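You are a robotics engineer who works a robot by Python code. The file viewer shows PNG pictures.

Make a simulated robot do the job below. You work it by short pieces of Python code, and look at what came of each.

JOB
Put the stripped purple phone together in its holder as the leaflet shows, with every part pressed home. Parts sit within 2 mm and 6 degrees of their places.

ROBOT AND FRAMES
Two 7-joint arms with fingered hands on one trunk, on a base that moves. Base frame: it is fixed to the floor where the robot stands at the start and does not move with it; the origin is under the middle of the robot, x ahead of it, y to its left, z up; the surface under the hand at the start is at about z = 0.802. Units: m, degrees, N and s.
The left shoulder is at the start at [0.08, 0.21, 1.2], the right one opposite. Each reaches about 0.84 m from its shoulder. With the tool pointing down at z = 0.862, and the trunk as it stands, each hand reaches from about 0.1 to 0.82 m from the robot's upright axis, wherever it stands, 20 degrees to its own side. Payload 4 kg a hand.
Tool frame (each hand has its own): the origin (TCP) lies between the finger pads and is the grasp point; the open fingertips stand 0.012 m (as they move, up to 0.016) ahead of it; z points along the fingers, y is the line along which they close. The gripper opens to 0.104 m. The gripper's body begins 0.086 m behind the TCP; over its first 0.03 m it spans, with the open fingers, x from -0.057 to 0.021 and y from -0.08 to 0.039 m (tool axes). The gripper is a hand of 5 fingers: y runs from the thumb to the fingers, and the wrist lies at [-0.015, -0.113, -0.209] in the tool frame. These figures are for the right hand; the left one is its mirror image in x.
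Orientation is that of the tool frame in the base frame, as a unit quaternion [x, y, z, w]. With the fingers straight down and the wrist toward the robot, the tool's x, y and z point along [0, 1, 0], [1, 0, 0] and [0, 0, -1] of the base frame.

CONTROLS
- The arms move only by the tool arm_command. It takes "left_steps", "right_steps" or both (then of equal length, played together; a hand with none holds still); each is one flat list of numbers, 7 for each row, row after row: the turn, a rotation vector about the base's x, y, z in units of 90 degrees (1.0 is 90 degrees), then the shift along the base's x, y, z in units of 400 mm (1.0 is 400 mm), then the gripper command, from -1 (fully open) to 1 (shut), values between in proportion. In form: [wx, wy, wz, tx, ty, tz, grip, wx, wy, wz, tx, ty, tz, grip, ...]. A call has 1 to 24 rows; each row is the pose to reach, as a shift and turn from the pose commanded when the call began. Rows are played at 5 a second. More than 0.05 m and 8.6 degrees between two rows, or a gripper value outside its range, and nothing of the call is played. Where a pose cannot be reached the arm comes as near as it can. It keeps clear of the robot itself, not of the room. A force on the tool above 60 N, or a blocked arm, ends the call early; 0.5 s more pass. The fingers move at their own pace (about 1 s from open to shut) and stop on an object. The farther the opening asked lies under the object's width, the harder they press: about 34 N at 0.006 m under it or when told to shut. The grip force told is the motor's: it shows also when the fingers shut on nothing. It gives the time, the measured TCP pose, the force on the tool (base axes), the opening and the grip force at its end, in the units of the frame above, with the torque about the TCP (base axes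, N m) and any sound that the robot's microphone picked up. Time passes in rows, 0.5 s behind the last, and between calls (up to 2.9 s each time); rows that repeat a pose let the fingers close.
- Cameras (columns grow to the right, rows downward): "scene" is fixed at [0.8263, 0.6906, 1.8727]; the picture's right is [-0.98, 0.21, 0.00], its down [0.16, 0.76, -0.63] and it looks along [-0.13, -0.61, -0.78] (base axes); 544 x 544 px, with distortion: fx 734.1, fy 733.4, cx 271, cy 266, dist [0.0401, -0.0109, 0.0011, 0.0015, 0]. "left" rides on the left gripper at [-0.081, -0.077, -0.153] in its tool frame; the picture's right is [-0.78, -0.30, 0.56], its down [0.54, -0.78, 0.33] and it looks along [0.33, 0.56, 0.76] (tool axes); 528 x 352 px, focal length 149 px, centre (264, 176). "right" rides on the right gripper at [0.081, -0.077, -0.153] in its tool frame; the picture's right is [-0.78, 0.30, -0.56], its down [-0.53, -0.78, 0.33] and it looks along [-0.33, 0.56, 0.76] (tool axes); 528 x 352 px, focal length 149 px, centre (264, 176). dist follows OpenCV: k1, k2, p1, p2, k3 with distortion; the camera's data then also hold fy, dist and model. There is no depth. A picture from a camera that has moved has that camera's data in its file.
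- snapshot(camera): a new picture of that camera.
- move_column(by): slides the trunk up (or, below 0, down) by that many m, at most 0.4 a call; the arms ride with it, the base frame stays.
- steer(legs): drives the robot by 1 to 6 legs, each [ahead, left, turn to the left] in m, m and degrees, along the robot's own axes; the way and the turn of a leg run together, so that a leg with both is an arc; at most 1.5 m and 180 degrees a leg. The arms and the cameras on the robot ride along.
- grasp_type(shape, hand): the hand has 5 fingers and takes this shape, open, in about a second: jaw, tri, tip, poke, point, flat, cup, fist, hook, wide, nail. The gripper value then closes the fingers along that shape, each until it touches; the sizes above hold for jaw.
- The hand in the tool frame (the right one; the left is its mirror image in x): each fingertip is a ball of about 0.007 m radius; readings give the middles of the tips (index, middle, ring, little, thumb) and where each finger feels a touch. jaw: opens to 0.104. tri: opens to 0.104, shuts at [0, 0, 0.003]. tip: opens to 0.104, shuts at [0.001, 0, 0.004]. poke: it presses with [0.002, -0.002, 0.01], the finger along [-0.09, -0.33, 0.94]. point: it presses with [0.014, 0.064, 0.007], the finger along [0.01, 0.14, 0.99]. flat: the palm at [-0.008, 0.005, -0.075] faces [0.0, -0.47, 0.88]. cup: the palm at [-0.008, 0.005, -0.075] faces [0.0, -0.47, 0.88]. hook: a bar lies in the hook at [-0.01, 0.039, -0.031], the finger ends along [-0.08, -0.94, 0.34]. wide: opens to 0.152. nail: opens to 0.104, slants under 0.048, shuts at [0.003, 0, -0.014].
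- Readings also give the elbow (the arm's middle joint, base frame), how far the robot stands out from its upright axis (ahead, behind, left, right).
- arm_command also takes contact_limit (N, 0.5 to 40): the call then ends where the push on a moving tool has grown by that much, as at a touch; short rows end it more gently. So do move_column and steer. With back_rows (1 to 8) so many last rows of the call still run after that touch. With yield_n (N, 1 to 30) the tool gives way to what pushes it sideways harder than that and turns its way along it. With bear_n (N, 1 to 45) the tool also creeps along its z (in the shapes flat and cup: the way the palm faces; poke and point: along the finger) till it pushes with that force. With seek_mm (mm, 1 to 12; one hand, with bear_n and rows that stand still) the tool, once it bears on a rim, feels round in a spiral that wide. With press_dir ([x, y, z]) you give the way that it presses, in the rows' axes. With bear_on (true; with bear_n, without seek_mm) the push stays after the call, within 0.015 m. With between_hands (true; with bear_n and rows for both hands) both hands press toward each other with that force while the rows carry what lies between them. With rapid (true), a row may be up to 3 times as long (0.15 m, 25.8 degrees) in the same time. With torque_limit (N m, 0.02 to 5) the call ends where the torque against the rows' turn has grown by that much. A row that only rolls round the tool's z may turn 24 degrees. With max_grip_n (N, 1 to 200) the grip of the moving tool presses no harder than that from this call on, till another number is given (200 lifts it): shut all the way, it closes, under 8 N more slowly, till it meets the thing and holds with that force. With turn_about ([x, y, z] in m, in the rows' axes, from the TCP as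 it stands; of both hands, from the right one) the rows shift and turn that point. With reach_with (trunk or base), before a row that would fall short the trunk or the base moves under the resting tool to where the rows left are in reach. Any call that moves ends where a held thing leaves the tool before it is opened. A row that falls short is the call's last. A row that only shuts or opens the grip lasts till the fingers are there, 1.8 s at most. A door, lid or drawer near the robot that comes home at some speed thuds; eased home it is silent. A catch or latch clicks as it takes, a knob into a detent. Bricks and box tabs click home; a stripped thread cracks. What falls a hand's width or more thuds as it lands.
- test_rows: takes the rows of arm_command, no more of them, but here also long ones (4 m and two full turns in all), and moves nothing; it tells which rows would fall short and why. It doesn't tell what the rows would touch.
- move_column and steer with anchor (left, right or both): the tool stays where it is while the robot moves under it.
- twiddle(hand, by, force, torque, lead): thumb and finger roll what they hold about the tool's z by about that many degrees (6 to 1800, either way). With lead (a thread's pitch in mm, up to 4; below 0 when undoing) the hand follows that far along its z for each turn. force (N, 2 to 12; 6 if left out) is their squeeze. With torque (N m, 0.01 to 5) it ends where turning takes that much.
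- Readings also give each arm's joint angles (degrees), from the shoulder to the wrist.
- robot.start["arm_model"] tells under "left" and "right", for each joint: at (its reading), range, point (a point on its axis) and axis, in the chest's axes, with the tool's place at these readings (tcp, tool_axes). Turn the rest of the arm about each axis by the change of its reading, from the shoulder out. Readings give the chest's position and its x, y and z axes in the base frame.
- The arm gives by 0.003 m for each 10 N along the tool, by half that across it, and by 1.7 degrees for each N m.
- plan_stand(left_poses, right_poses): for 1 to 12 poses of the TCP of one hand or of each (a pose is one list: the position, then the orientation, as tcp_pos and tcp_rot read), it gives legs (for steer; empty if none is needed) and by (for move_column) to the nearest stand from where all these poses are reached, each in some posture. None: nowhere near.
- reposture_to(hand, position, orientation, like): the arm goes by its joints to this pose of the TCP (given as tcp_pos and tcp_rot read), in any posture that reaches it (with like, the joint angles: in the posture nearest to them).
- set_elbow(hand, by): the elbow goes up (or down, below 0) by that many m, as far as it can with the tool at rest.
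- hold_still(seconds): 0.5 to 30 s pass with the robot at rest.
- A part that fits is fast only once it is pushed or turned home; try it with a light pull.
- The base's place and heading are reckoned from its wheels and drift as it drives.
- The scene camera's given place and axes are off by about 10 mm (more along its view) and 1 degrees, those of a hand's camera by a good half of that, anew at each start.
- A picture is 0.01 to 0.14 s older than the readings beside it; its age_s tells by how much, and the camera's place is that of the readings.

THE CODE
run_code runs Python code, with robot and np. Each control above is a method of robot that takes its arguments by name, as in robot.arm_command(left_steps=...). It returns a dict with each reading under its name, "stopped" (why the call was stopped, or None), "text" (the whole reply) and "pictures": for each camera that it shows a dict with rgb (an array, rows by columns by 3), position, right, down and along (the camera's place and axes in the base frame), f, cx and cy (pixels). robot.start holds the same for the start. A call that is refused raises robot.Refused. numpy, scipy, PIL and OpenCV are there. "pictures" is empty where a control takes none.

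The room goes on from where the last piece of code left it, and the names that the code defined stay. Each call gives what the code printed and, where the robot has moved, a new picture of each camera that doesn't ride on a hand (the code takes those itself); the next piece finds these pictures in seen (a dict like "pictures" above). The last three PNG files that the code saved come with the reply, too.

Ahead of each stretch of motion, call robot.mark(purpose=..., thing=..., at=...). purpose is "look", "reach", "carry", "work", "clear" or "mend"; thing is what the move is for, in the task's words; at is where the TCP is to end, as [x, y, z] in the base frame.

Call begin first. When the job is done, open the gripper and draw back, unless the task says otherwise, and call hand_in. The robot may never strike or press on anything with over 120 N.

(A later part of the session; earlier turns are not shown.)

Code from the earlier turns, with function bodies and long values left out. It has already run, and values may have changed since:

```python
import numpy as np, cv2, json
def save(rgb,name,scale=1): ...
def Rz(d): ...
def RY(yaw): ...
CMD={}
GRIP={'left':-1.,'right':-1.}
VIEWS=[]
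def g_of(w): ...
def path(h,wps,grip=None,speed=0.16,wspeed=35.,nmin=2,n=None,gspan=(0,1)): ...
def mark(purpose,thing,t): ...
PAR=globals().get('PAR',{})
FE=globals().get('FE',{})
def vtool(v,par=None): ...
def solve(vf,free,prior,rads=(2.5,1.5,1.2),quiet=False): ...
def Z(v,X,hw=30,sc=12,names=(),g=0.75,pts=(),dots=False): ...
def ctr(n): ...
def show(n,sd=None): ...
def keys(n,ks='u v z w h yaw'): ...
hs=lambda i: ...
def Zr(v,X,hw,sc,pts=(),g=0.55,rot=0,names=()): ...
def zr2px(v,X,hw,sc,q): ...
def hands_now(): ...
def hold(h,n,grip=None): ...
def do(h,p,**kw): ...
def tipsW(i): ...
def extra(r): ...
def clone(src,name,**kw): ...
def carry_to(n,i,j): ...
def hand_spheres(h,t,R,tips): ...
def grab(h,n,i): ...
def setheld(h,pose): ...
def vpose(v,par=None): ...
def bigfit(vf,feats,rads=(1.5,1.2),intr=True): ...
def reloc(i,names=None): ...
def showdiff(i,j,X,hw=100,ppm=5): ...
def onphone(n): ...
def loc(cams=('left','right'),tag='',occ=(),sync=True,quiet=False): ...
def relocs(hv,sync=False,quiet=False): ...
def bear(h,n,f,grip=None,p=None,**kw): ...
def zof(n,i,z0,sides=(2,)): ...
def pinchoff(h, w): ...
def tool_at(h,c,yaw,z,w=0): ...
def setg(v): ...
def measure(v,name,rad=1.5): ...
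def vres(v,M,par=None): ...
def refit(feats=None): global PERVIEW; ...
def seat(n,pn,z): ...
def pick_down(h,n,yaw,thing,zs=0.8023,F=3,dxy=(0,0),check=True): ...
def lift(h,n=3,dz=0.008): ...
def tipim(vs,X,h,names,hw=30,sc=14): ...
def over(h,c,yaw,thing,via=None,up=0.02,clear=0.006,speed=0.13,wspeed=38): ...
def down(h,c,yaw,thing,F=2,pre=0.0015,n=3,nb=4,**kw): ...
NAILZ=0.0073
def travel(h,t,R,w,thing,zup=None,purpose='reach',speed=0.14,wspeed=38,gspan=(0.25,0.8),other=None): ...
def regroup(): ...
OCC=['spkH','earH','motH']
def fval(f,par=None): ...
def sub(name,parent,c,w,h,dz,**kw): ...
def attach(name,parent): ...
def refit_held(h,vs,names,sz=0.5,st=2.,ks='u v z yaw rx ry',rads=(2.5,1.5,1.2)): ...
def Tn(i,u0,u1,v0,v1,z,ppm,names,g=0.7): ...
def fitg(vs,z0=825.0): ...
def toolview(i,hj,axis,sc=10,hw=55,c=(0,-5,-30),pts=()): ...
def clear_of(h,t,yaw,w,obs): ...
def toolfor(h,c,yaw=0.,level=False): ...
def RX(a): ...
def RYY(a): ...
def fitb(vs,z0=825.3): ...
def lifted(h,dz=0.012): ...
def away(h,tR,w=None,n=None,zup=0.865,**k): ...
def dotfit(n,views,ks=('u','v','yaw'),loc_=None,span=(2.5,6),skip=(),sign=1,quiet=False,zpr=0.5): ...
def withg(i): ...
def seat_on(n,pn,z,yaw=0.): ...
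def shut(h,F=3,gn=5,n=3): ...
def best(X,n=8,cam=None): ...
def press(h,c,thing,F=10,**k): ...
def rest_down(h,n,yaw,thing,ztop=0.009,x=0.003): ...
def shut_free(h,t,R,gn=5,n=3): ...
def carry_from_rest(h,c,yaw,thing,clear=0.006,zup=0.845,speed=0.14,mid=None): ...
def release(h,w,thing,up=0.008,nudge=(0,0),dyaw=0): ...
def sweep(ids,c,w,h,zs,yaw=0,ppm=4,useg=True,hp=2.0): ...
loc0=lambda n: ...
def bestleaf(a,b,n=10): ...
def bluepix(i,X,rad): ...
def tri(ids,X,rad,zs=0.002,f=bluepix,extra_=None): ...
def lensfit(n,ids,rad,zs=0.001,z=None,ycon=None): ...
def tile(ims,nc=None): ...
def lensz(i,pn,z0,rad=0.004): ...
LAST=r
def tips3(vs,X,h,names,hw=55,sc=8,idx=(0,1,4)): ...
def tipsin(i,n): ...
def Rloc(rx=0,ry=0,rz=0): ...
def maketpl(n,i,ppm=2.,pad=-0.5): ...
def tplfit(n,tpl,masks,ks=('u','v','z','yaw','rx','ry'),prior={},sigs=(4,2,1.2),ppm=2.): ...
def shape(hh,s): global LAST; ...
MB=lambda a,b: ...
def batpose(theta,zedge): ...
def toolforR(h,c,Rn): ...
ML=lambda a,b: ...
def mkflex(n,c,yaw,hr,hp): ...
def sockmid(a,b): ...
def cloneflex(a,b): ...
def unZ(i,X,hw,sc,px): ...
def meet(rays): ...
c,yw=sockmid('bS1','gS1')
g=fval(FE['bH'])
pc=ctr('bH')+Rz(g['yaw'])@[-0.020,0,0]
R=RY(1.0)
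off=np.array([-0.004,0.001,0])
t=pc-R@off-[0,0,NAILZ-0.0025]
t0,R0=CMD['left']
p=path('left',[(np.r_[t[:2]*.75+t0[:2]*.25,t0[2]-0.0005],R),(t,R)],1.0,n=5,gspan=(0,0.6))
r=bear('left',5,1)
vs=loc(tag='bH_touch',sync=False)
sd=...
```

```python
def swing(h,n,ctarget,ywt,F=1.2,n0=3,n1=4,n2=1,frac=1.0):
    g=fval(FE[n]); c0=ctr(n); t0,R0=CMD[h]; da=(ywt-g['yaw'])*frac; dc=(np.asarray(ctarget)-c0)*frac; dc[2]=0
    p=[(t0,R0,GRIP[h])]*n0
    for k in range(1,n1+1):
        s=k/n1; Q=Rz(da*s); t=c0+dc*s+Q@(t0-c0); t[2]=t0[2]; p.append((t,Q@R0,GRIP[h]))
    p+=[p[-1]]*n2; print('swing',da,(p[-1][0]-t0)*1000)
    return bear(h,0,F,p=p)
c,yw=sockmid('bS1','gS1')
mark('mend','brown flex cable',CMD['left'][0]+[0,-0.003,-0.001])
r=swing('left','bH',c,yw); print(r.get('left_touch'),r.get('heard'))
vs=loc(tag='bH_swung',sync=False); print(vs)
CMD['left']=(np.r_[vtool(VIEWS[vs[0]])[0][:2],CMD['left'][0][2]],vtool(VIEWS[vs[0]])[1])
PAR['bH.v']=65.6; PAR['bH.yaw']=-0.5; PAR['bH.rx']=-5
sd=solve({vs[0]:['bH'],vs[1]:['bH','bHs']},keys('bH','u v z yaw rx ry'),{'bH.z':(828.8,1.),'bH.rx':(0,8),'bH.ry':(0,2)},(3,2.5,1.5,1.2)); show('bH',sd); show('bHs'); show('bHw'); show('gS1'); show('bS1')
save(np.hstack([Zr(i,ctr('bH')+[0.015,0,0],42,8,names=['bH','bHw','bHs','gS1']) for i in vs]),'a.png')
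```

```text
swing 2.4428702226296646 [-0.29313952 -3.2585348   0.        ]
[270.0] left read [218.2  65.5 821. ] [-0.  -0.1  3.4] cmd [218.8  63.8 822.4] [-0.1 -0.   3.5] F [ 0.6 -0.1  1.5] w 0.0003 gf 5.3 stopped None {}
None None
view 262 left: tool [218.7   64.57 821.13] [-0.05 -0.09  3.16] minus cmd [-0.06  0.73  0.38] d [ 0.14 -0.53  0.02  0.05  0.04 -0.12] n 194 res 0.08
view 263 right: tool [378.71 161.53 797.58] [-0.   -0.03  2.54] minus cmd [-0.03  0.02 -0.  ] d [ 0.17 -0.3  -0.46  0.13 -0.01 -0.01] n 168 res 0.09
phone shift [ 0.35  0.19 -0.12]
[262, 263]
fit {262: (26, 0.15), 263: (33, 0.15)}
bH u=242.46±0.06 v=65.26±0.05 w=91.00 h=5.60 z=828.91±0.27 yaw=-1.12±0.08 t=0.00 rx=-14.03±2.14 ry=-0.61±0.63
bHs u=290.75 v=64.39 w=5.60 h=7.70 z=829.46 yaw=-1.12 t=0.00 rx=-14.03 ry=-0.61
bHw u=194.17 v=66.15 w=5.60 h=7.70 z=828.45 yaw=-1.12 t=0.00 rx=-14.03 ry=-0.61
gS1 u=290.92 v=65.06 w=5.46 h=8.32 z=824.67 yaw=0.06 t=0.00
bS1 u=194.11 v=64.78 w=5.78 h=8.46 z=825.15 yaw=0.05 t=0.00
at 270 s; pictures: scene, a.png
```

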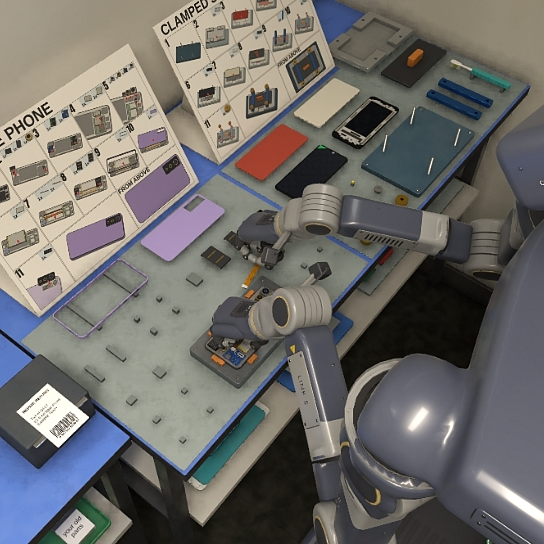

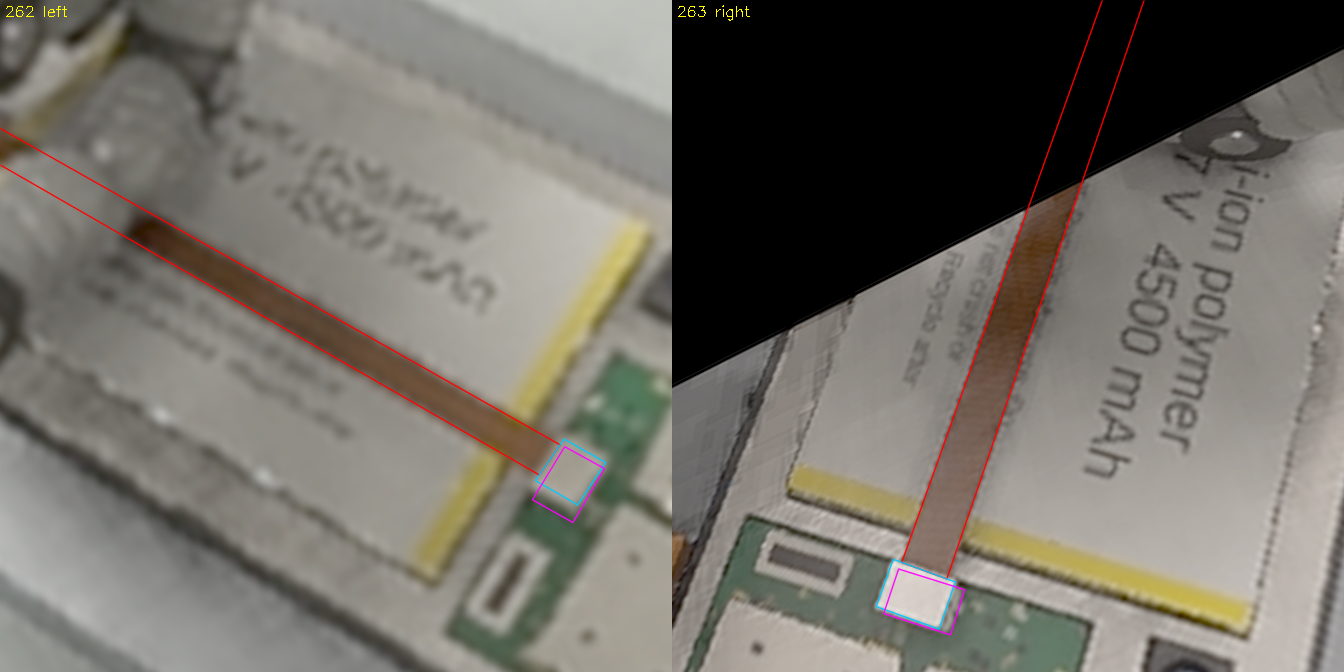

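```python
c,yw=sockmid('bS1','gS1')
r=swing('left','bH',c+[0,-0.0002,0],yw+0.5,n0=0,n1=3,n2=1); print(r.get('left_touch'),r.get('heard'))
vs=loc(tag='bH_swung',sync=False); print(vs)
CMD['left']=(np.r_[vtool(VIEWS[vs[0]])[0][:2],CMD['left'][0][2]],vtool(VIEWS[vs[0]])[1])
PAR['bH.v']=64.9; PAR['bH.yaw']=-0.3; PAR['bH.rx']=-5
sd=solve({vs[0]:['bH'],vs[1]:['bH','bHs']},keys('bH','u v z yaw rx ry'),{'bH.z':(828.8,1.),'bH.rx':(0,8),'bH.ry':(0,2)},(2.5,1.5,1.2)); show('bH',sd); show('bHs'); show('bHw'); show('gS1'); show('bS1')
save(np.hstack([Zr(i,ctr('bH')+[0.015,0,0],42,8,names=['bH','bHw','bHs','gS1']) for i in vs]),'a.png')
```

```text
swing 1.7846187503975557 [ 0.09139518 -1.28103772  0.        ]
[271.0] left read [218.7  62.9 821.7] [-0.2 -0.2  5.2] cmd [218.8  63.3 820.7] [-0.  -0.1  4.9] F [-0.6  0.4  0.5] w 0.0003 gf 5.1 stopped None {}
None None
view 264 left: tool [219.03  62.65 821.09] [-0.21 -0.17  5.24] minus cmd [ 0.24 -0.63 -0.86] d [-0.01 -0.51 -0.37 -0.03  0.03 -0.02] n 201 res 0.1
view 265 right: tool [378.71 161.52 797.57] [-0.   -0.03  2.52] minus cmd [-0.03  0.   -0.01] d [ 0.17 -0.31 -0.47  0.14 -0.01 -0.03] n 179 res 0.09
phone shift [ 0.36  0.14 -0.1 ]
[264, 265]
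fit {264: (23, 0.1), 265: (31, 0.1)}
bH u=242.58±0.05 v=64.09±0.04 w=91.00 h=5.60 z=828.93±0.26 yaw=0.37±0.09 t=0.00 rx=-12.25±2.54 ry=-0.26±0.58
bHs u=290.88 v=64.44 w=5.60 h=7.70 z=829.19 yaw=0.37 t=0.00 rx=-12.25 ry=-0.26
bHw u=194.29 v=63.77 w=5.60 h=7.70 z=828.76 yaw=0.37 t=0.00 rx=-12.25 ry=-0.26
gS1 u=290.93 v=65.03 w=5.46 h=8.32 z=824.67 yaw=0.08 t=0.00
bS1 u=194.12 v=64.71 w=5.78 h=8.46 z=825.15 yaw=0.07 t=0.00
at 271 s; pictures: scene, a.png
```

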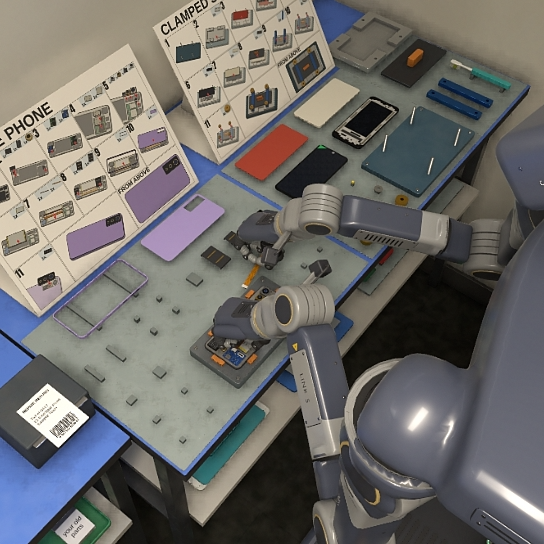

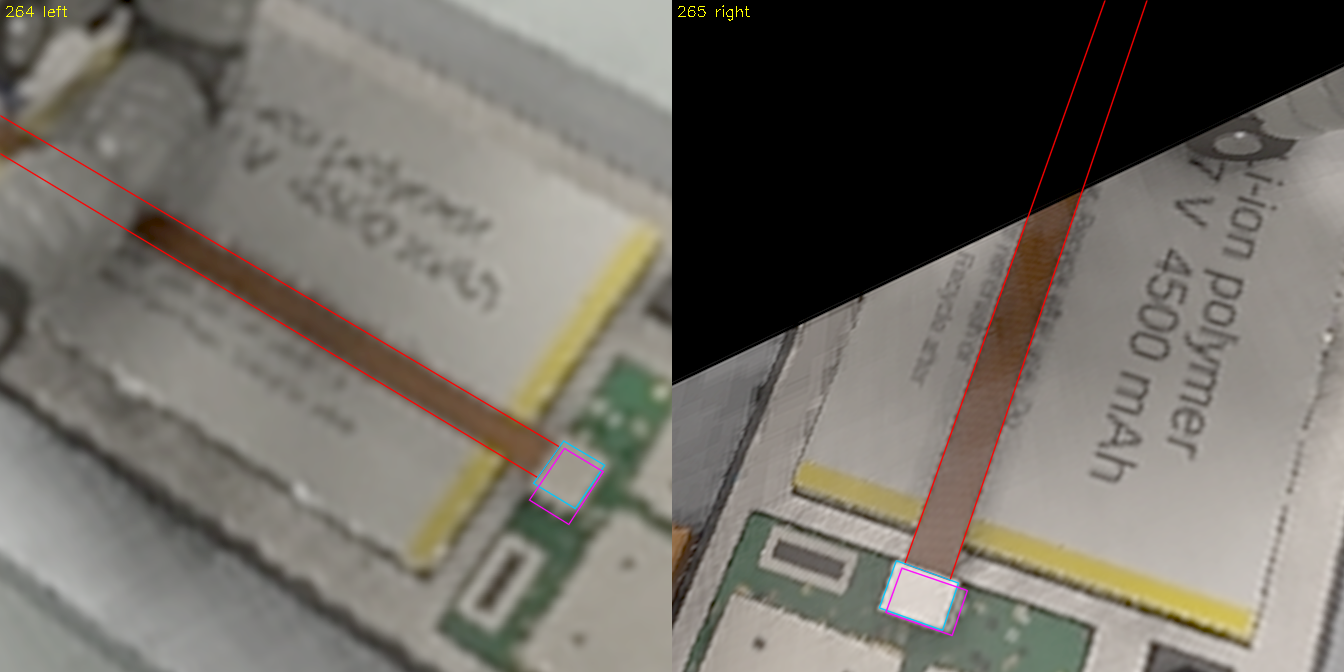

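```python
t0,R0=CMD['left']; t=t0+[0,0.0005,0]
mark('work','brown flex cable',t-[0,0,0.001])
do('left',[(t,R0,1.0)]*2)
r=bear('left',6,10); print(r.get('left_touch'),r.get('heard'))
vs=loc(tag='bH_pressed',sync=False); print(vs)
CMD['left']=(np.r_[vtool(VIEWS[vs[0]])[0][:2],CMD['left'][0][2]],vtool(VIEWS[vs[0]])[1])
PAR['bH.v']=64.8; PAR['bH.yaw']=0.1; PAR['bH.rx']=-5
sd=solve({vs[0]:['bH'],vs[1]:['bH','bHs']},keys('bH','u v z yaw rx ry'),{'bH.z':(828.3,1.),'bH.rx':(0,8),'bH.ry':(0,2)},(2.5,1.5,1.2)); show('bH',sd); show('bHs'); show('bHw'); show('gS1'); show('bS1')
save(np.hstack([Zr(i,ctr('bH')+[0.015,0,0],42,8,names=['bH','bHw','bHs','gS1']) for i in vs]),'a.png')
```

```text
[271.5] left read [218.5  63.1 821.6] [-0.2 -0.2  5.2] cmd [219.   63.2 822. ] [-0.2 -0.2  5.2] F [-1.2 -0.8  1.8] w 0.0003 gf 5.4 stopped None {}
[272.9] left read [217.7  64.9 820. ] [ 0.1 -0.3  5.5] cmd [219.   63.2 822. ] [-0.2 -0.2  5.2] F [-1.2 -1.7  9.9] w 0.0003 gf 5.2 stopped None {'left_mean force': [0.17, 1.39, 8.28], 'left_touch': [[-0.0053, -0.0006, -0.0108], None, None, None, None], 'right_mean force': [-0.18, 0.08, 0.22], 'heard': 'snap'}
[[-0.0053, -0.0006, -0.0108], None, None, None, None] snap
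view 266 left: tool [218.93  63.95 819.6 ] [ 0.11 -0.25  5.3 ] minus cmd [-0.1   0.8   4.05] d [ 0.16 -0.36 -0.57 -0.01  0.06 -0.07] n 196 res 0.08
view 267 right: tool [378.6  161.24 797.6 ] [ 0.05 -0.02  2.58] minus cmd [-0.14 -0.27  0.02] d [ 0.18 -0.33 -0.45  0.11 -0.03  0.03] n 176 res 0.09
phone shift [ 0.45  0.15 -0.05]
[266, 267]
fit {266: (23, 0.12), 267: (25, 0.11)}
bH u=242.77±0.05 v=64.59±0.05 w=91.00 h=5.60 z=828.34±0.33 yaw=0.48±0.09 t=0.00 rx=-15.77±2.04 ry=0.36±0.73
bHs u=291.06 v=64.97 w=5.60 h=7.70 z=828.09 yaw=0.48 t=0.00 rx=-15.77 ry=0.36
bHw u=194.47 v=64.25 w=5.60 h=7.70 z=828.69 yaw=0.48 t=0.00 rx=-15.77 ry=0.36
gS1 u=291.04 v=65.07 w=5.46 h=8.32 z=824.67 yaw=0.13 t=0.00
bS1 u=194.23 v=64.67 w=5.78 h=8.46 z=825.15 yaw=0.12 t=0.00
at 273 s; pictures: scene, a.png
```

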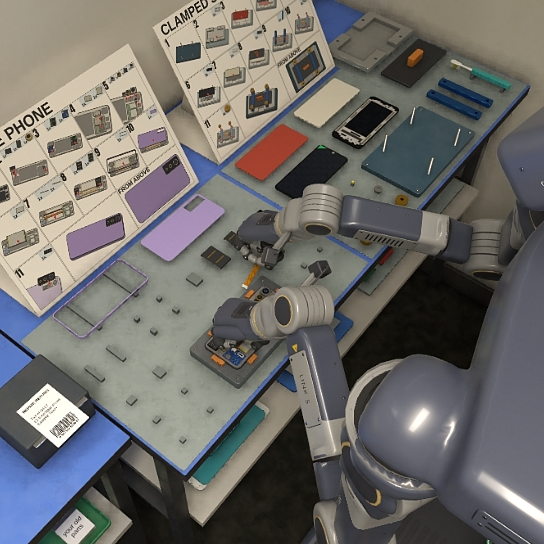

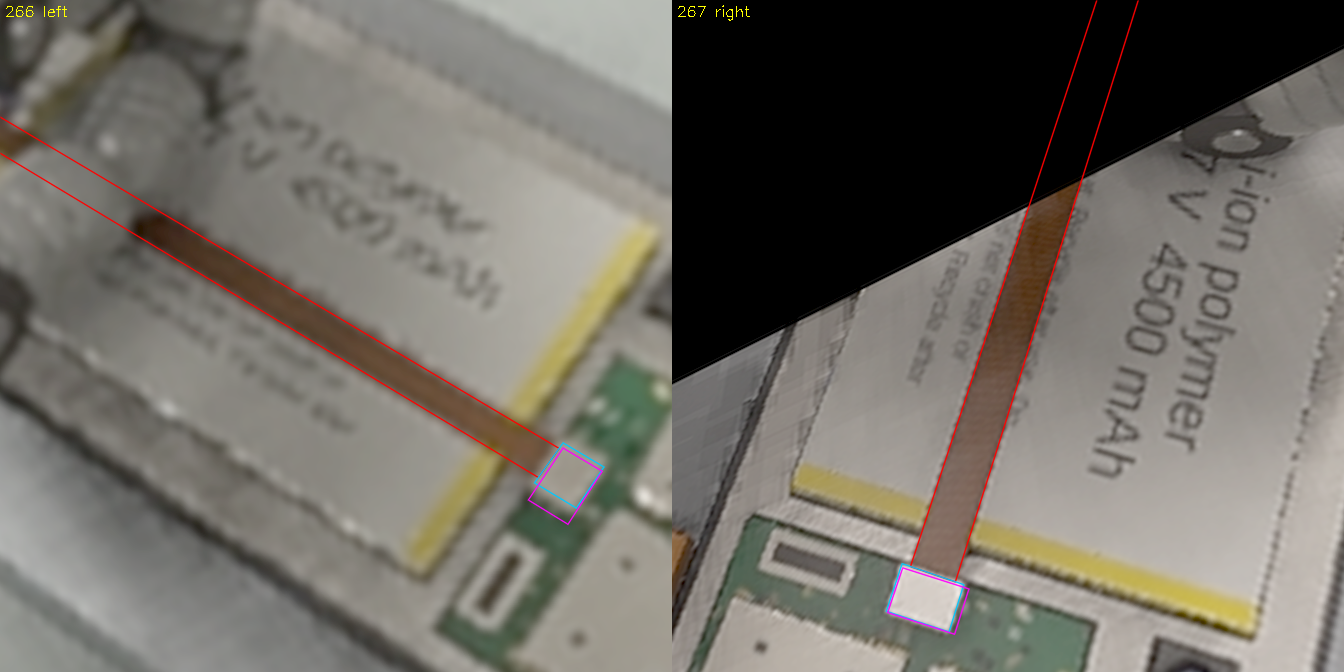

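```python
CMD['left']=(CMD['left'][0]-[0,0,0.0025],CMD['left'][1])
tR=(np.array([0.104,0.160,0.832]),RY(0)); mark('clear','brown flex cable',tR[0])
p=away('left',tR,zup=0.848,speed=0.13); r=do('left',p)
vs=loc(tag='after_brown',occ=['bH']); print(vs)
for i in vs: VIEWS[i]['occ']=[o for o in VIEWS[i]['occ'] if o!='bH']
PAR['bH.rx']=0
sd=solve({vs[0]:['bH','bHw'],vs[1]:['bH','bHs']},keys('bH','u v z yaw rx ry h'),{'bH.z':(828.3,1.),'bH.rx':(0,3),'bH.ry':(0,2)},(2.5,1.5,1.2)); show('bH',sd); show('bHs'); show('bHw'); show('gS1'); show('bS1')
save(np.hstack([Zr(i,ctr('bH'),60,6,names=['bHw','bHs']) for i in vs]),'a.png')
```

```text
[274.9] left read [104.2 161.  834.6] [ 0.   0.1 -0.3] cmd [104. 160. 832.] [0. 0. 0.] F [-0.7  0.4  0.1] w 0.0003 gf 5.3 stopped None {}
view 268 left: tool [104.65 160.87 834.01] [-0.01  0.1  -0.36] minus cmd [0.65 0.87 2.01] d [-0.5  -0.26 -0.33 -0.03 -0.01  0.03] n 138 res 0.05
view 269 right: tool [378.59 161.56 797.64] [ 0.01 -0.01  2.55] minus cmd [-0.14  0.05  0.06] d [ 0.26 -0.19 -0.5   0.07 -0.03  0.  ] n 184 res 0.07
phone shift [ 0.49  0.2  -0.08]
[268, 269]
fit {268: (49, 0.2), 269: (44, 0.12)}
bH u=242.72±0.07 v=64.35±0.06 w=91.00 h=5.62±0.05 z=827.91±0.44 yaw=0.64±0.15 t=0.00 rx=2.19±2.38 ry=0.06±1.04
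bHs u=291.01 v=64.89 w=5.60 h=7.70 z=827.91 yaw=0.64 t=0.00 rx=2.19 ry=0.06
bHw u=194.42 v=63.81 w=5.60 h=7.70 z=828.01 yaw=0.64 t=0.00 rx=2.19 ry=0.06
gS1 u=291.07 v=65.10 w=5.46 h=8.32 z=824.67 yaw=0.10 t=0.00
bS1 u=194.26 v=64.75 w=5.78 h=8.46 z=825.15 yaw=0.09 t=0.00
at 275 s; pictures: scene, a.png
```

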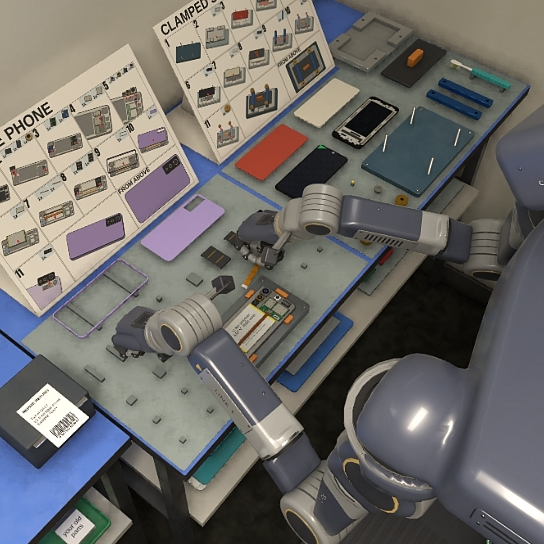

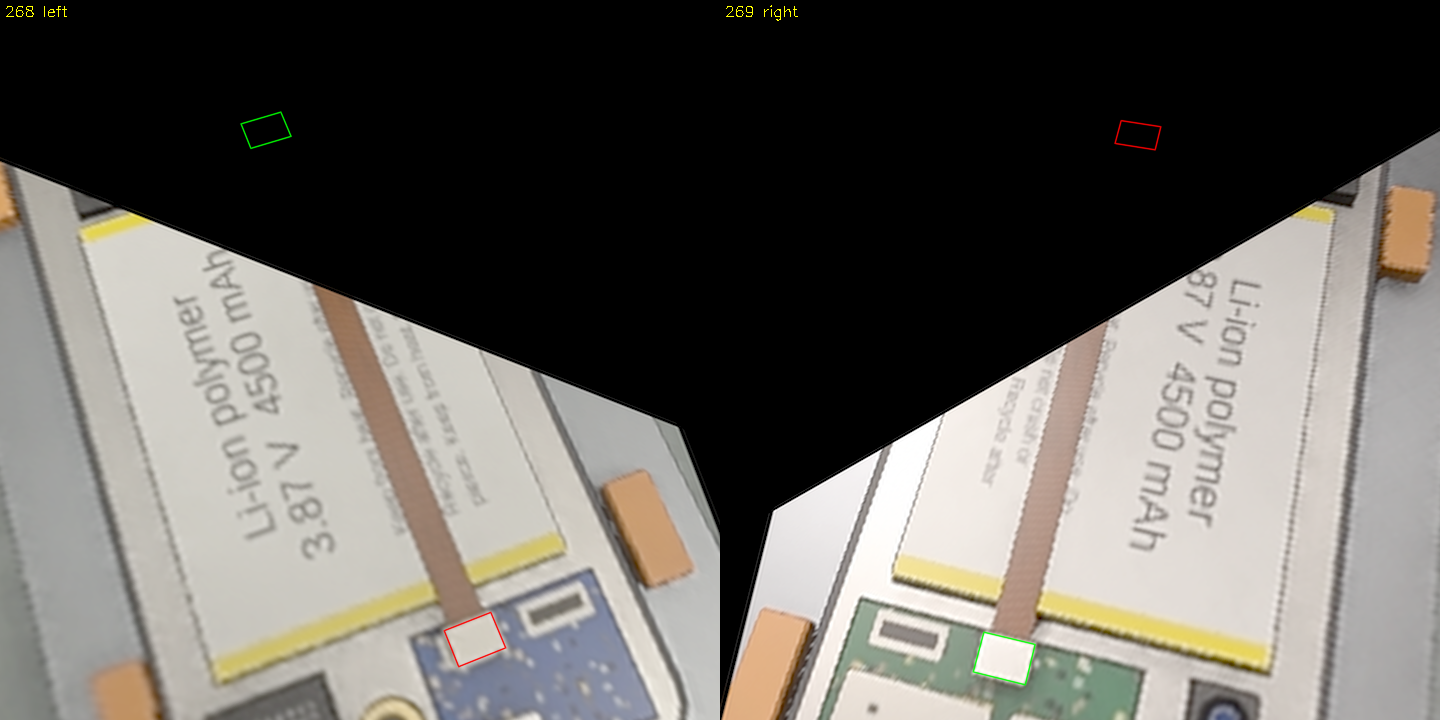

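```python
save(np.hstack([Zr(268,ctr('bS1')+[0,-0.007,0],18,18,names=['bHw','bS1','bS2']),Zr(269,ctr('gS1')+[0,-0.007,0],18,18,names=['bHs','gS1','gS2'])]),'a.png')
for k,val in dict(u=366.5,v=155.0,z=805.3,yaw=14.,rx=0.,ry=0.).items(): PAR['oH.'+k]=val
save(Zr(269,ctr('oH'),55,8,names=['oH','oHw','oHs']),'b.png')
```

```text
at 275 s; pictures: a.png, b.png
```

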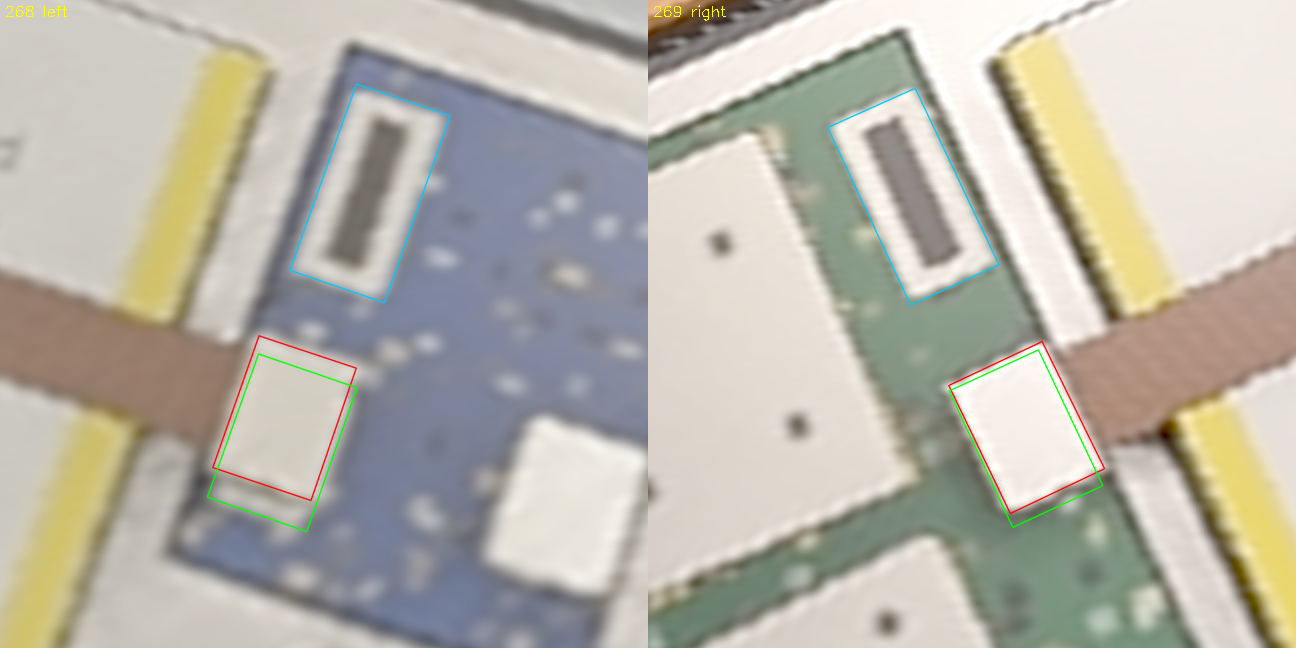

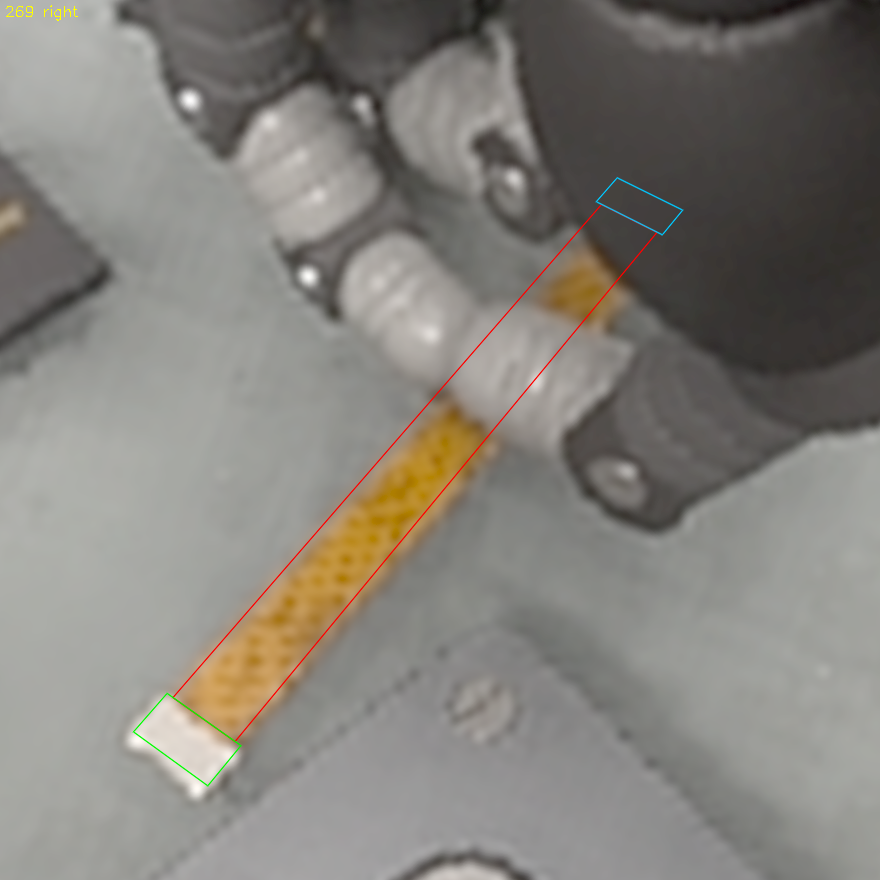

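```python
seat_on('bH','Pbat',827.95)
gp=fval(FE['Pbat']); 
PAR['bH.v']+=64.35-gp['v']; PAR['bH.yaw']+=0.55; show('bH')
OCC.remove('bH'); OCC.append('bH')
t0,R0=CMD['right']; mark('mend','orange flex cable',t0-[0.008,0.004,0.002])
r=do('right',[(t0+[0,-0.001,-0.0005],R0,g_of(0.016))]*2)
vs=loc(tag='oF_open'); i=vs[1]; print(vs)
for k,val in dict(u=366.5,v=154.5,z=805.1,yaw=13.,rx=0.,ry=0.).items(): PAR['oH.'+k]=val
sd=solve({i:['oH','oHw']},keys('oH','u v yaw'),{},(4,2.5,1.5,1.2)); show('oH',sd)
save(Zr(i,ctr('oH'),55,8,names=['oH','oHw','oHs']),'b.png')
save(Zr(vs[0],ctr('oH'),55,8,names=['oH','oHw','oHs']),'a.png')
```

```text
bH u=242.93 v=64.35 w=91.00 h=5.62 z=827.95 yaw=0.64 t=0.00
[275.7] right read [377.8 160.7 798.3] [0.  0.  2.5] cmd [378.6 160.6 797.1] [ 0.  -0.   2.6] F [-0.9  0.9  2.5] w 0.0156 gf 0.1 stopped None {'right_touch': [None, None, None, None, [-0.0014, -0.0095, -0.0074]]}
view 270 left: tool [104.88 160.67 833.82] [ 0.    0.13 -0.35] minus cmd [ 0.23 -0.2  -0.2 ] d [-0.44 -0.33 -0.4   0.   -0.07 -0.04] n 139 res 0.07
view 271 right: tool [378.67 161.14 796.1 ] [ 0.14 -0.18  2.63] minus cmd [ 0.08  0.58 -1.04] d [ 0.99 -0.42 -0.59  0.26 -0.17  0.02] n 178 res 0.15
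phone shift [ 0.41  0.2  -0.12]
[270, 271]
fit {271: (64, 0.13)}
oH u=365.87±0.11 v=153.69±0.10 w=91.00 h=9.00 z=805.10 yaw=12.45±0.18 t=0.00
at 276 s; pictures: scene, b.png, a.png
```

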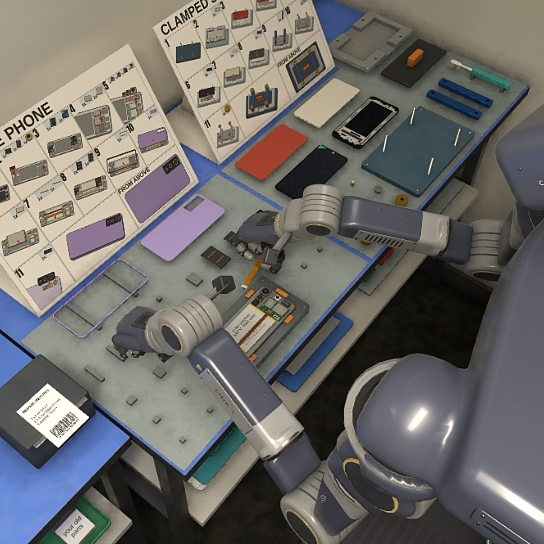

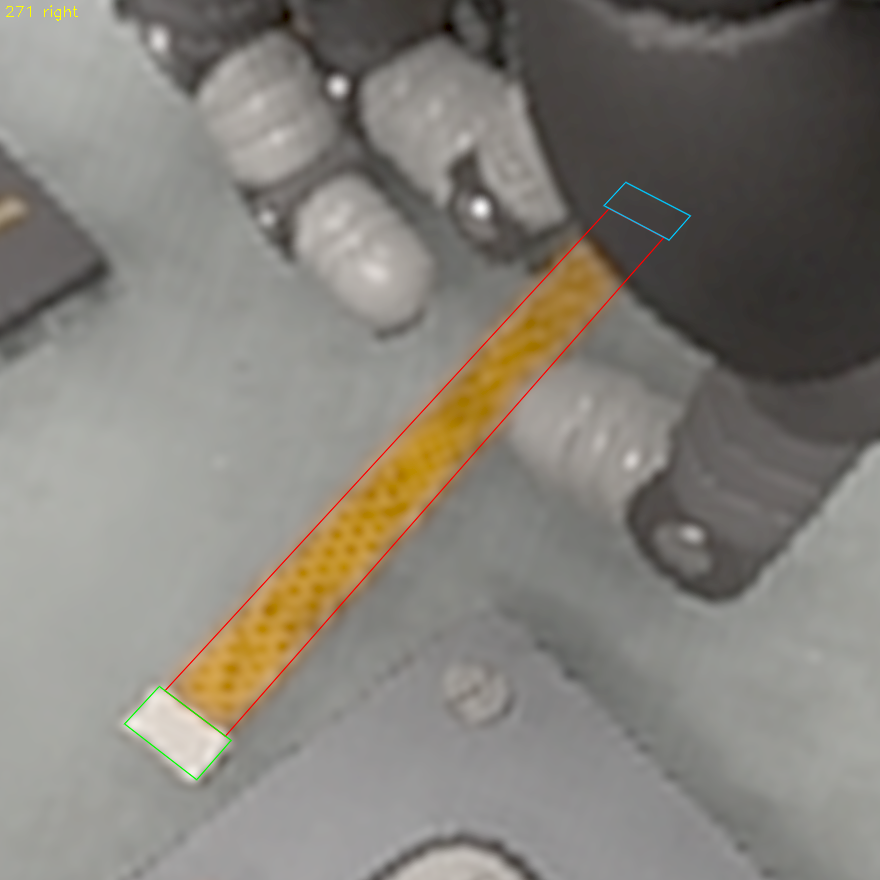

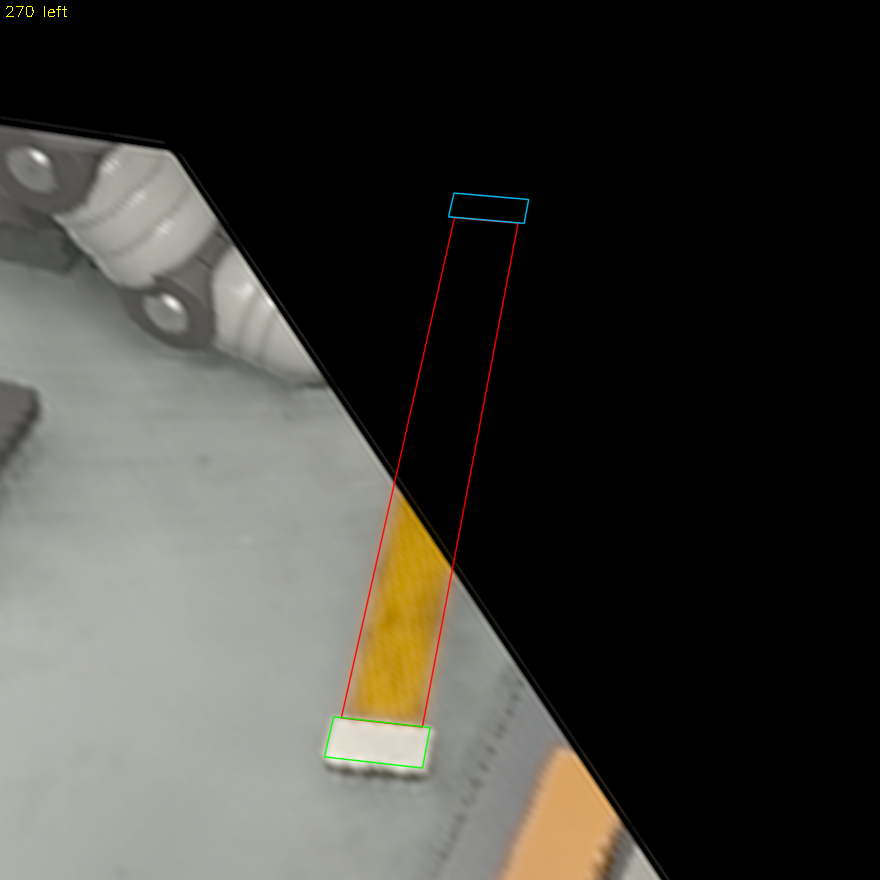

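```python
g=fval(FE['oH']); c=ctr('oH'); R=RY(g['yaw']); t=c-R@np.array([0.003,-0.0012,0]); t[2]=0.7965
print(t*1000, clear_of('right',t[:2]*1000,g['yaw'],16,[(251,73.5,100,53.5),(333.6,223.9,15,24.5),(388.6,224,12,17.5)]))
t0,R0=CMD['right']; mark('mend','orange flex cable',t-[0,0,0.0015])
p=path('right',[(np.r_[t0[:2],0.7995],R0),(np.r_[t[:2],0.799],R),(t,R)],n=5); p+=[p[-1]]*3
do('right',p[:4]); r=bear('right',0,2,p=p[4:])
vs=loc(tag='oF_down2',sync=False); i=vs[1]; print(vs,r.get('right_touch'))
sd=solve({i:['oH','oHw'],vs[0]:['oH','oHw']},keys('oH','u v yaw'),{},(2.5,1.5,1.2)); show('oH',sd)
t1,R1=vtool(VIEWS[i]); print('part in tool frame',((ctr('oH')-t1)@R1*1000).round(1),r['right_fingertips'][0],r['right_fingertips'][4])
save(Zr(i,ctr('oH'),55,8,names=['oH','oHw','oHs']),'b.png')
```

```text
[368.54431744 155.50439944 796.5       ] [[14.3, 55.4, 59.0], [37.2, 9.5, 19.6]]
[277.3] right read [369.  155.5 799.9] [-0.3  0.4 11.8] cmd [369.  155.7 799.2] [ 0. -0. 12.] F [-1.1 -0.2  0.9] w 0.0175 gf 0.0 stopped None {}
[278.3] right read [368.6 155.7 794.9] [-0.4  0.4 12.2] cmd [368.5 155.5 796.5] [ 0.  -0.  12.4] F [-0.2  0.3  1.9] w 0.0176 gf 0.0 stopped None {'left_mean force': [-0.31, -0.02, 0.09], 'right_mean force': [-0.13, -0.06, 0.3], 'right_touch': [[0.0064, 0.0164, -0.0072], None, None, None, [0.0022, -0.0161, -0.0078]]}
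view 272 left: tool [104.84 160.67 833.93] [ 0.02  0.12 -0.34] minus cmd [-0.03 -0.    0.12] d [-0.48 -0.35 -0.34  0.01 -0.07 -0.03] n 140 res 0.07
view 273 right: tool [368.43 155.87 795.54] [-0.17  0.34 12.24] minus cmd [-0.12  0.36  1.09] d [-0.32 -0.14  0.41  0.17 -0.02 -0.03] n 193 res 0.07
phone shift [ 0.44  0.18 -0.11]
[272, 273] [[0.0064, 0.0164, -0.0072], None, None, None, [0.0022, -0.0161, -0.0078]]
fit {273: (59, 0.11), 272: (39, 0.29)}
oH u=365.75±0.07 v=153.37±0.10 w=91.00 h=9.00 z=805.10 yaw=12.31±0.16 t=0.00
part in tool frame [ 3.2 -1.9 -9.5] [0.0032, 0.0146, -0.0141] [0.0015, -0.0161, -0.015]
at 278 s; pictures: scene, b.png
```

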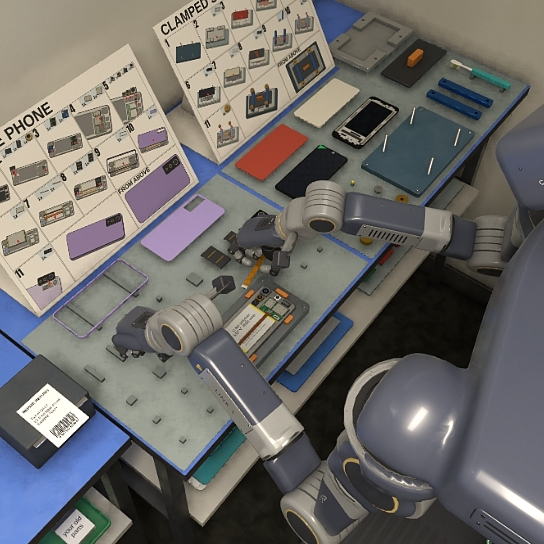

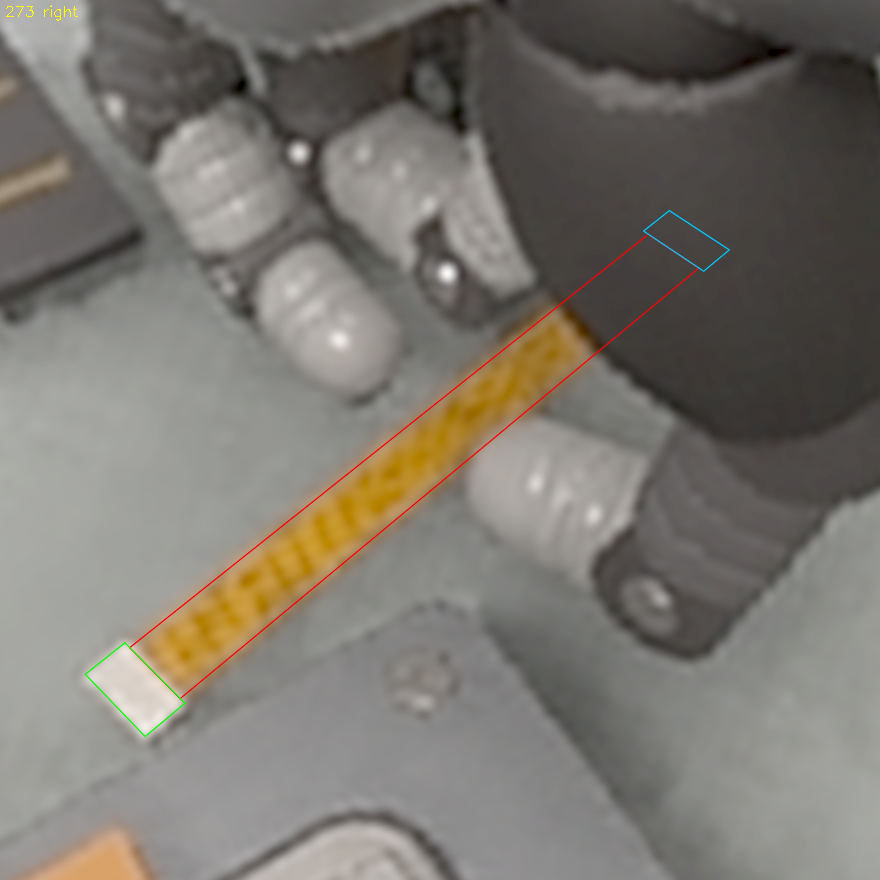

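```python
CMD['right']=(np.r_[vtool(VIEWS[273])[0][:2],CMD['right'][0][2]],vtool(VIEWS[273])[1])
mark('reach','orange flex cable',vtool(VIEWS[273])[0])
r=shut('right',F=2.5); print(r.get('right_touch'))
vs=loc(tag='oF_shut2',sync=False); i=vs[1]; print(vs)
sd=solve({i:['oH','oHw'],vs[0]:['oH','oHw']},keys('oH','u v yaw z'),{'oH.z':(805.1,0.7)},(2.5,1.5,1.2)); show('oH',sd); grab('right','oH',i)
save(Zr(i,ctr('oH'),55,8,names=['oH','oHw','oHs']),'b.png')
```

```text
[279.8] right read [369.  156.1 795.9] [-0.4  0.4 12.2] cmd [368.4 155.9 794.4] [-0.2  0.3 12.2] F [-0.3  1.3  3.5] w 0.0031 gf 4.5 stopped None {'left_mean force': [-0.14, 0.01, -0.06], 'right_mean force': [1.25, -0.88, 2.73], 'right_touch': [[0.0038, 0.0018, -0.0089], None, None, None, [0.0043, -0.0072, -0.0085]]}
[0.0038, 0.0072, -0.0137] [0.0023, -0.0115, -0.0154]
[[0.0038, 0.0018, -0.0089], None, None, None, [0.0043, -0.0072, -0.0085]]
view 274 left: tool [104.84 160.73 833.98] [ 0.02  0.13 -0.34] minus cmd [-0.03  0.06  0.16] d [-0.47 -0.3  -0.3   0.01 -0.07 -0.03] n 138 res 0.06
view 275 right: tool [368.05 156.47 796.27] [-0.18  0.34 12.22] minus cmd [-0.37  0.6   1.62] d [-1.03 -0.31 -0.01  0.19  0.02 -0.01] n 191 res 0.07
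phone shift [ 0.44  0.2  -0.11]
[274, 275]
fit {275: (51, 0.11), 274: (38, 0.26)}
oH u=365.73±0.12 v=152.82±0.16 w=91.00 h=9.00 z=805.13±0.19 yaw=12.68±0.20 t=0.00
in hand [ 3.1  -3.1  -8.84] yaw 0.47
at 280 s; pictures: scene, b.png
```

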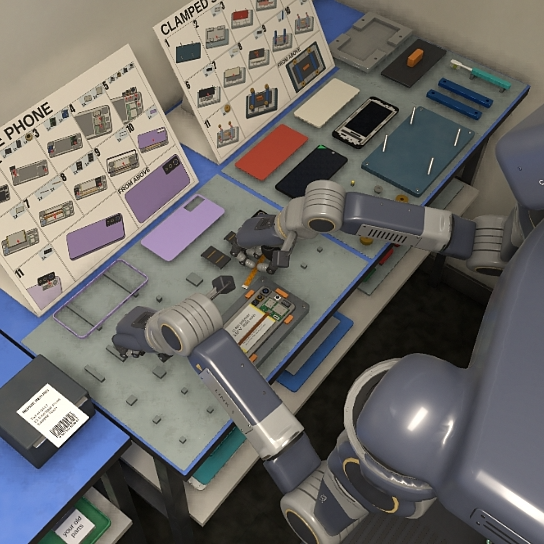

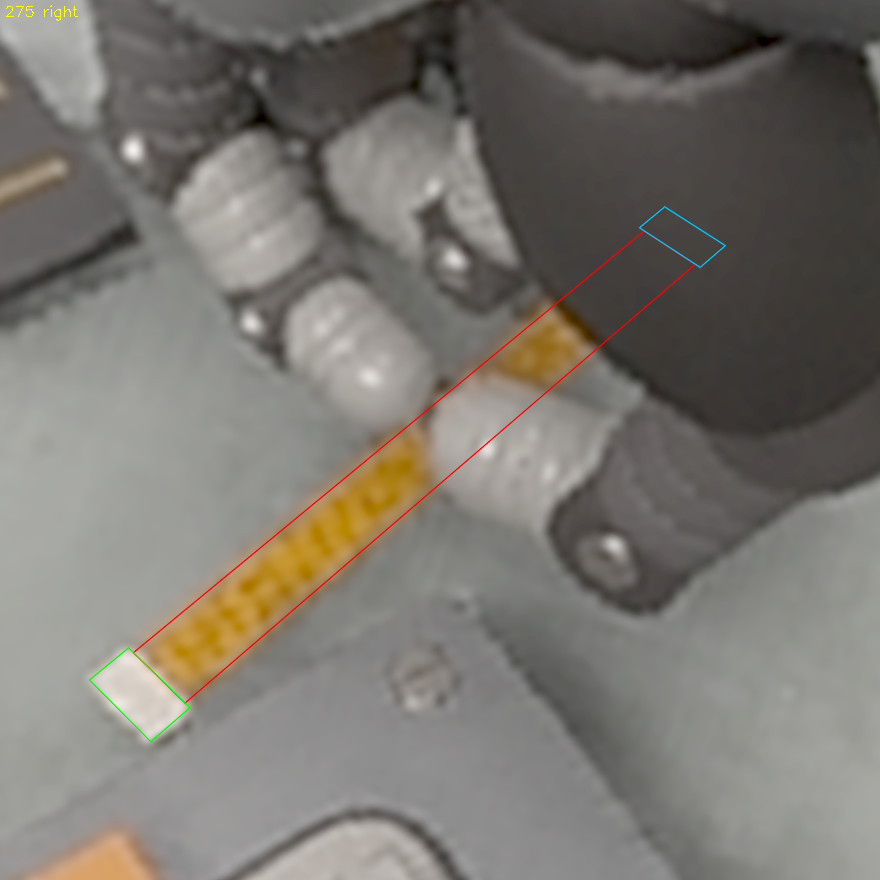

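```python
t0,R0=vtool(VIEWS[275]); CMD['right']=(np.r_[t0[:2],CMD['right'][0][2]],R0)
c,yw=sockmid('bS2','gS2'); c[2]=0.8295; mark('carry','orange flex cable',toolfor('right',c,yw)[0])
r=do('right',[(np.r_[t0[:2],z],R0,GRIP['right']) for z in (0.797,0.800,0.804,0.807)])
print(r.get('right_touch'),r['right_fingertips'][0],r['right_fingertips'][4])
vs=loc(tag='oF_up3'); i=vs[1]; print(vs); setheld('right',vtool(VIEWS[i]))
save(Zr(i,ctr('oH'),55,8,names=['oH','oHw','oHs']),'b.png')
save(Zr(vs[0],ctr('oH'),55,8,names=['oH','oHw','oHs']),'a.png')
```

```text
[281.0] right read [367.9 156.  807.3] [-0.6  0.3 12.2] cmd [368.1 156.5 807. ] [-0.2  0.3 12.2] F [-0.3  1.   0.5] w 0.0012 gf 4.8 stopped None {'right_touch': [[0.0019, 0.0006, -0.0092], None, None, None, [0.0048, -0.0078, -0.0075]]}
[[0.0019, 0.0006, -0.0092], None, None, None, [0.0048, -0.0078, -0.0075]] [0.0051, 0.0053, -0.0139] [0.0027, -0.0113, -0.0161]
view 276 left: tool [104.88 160.75 833.96] [ 0.01  0.13 -0.34] minus cmd [0.01 0.08 0.14] d [-0.43 -0.27 -0.32  0.01 -0.07 -0.03] n 139 res 0.06
view 277 right: tool [367.07 155.87 806.86] [-0.26  0.34 12.27] minus cmd [-0.98 -0.6  -0.14] d [-0.57 -0.62 -0.56  0.21  0.04 -0.03] n 195 res 0.07
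phone shift [ 0.44  0.2  -0.1 ]
[276, 277]
at 281 s; pictures: scene, b.png, a.png
```

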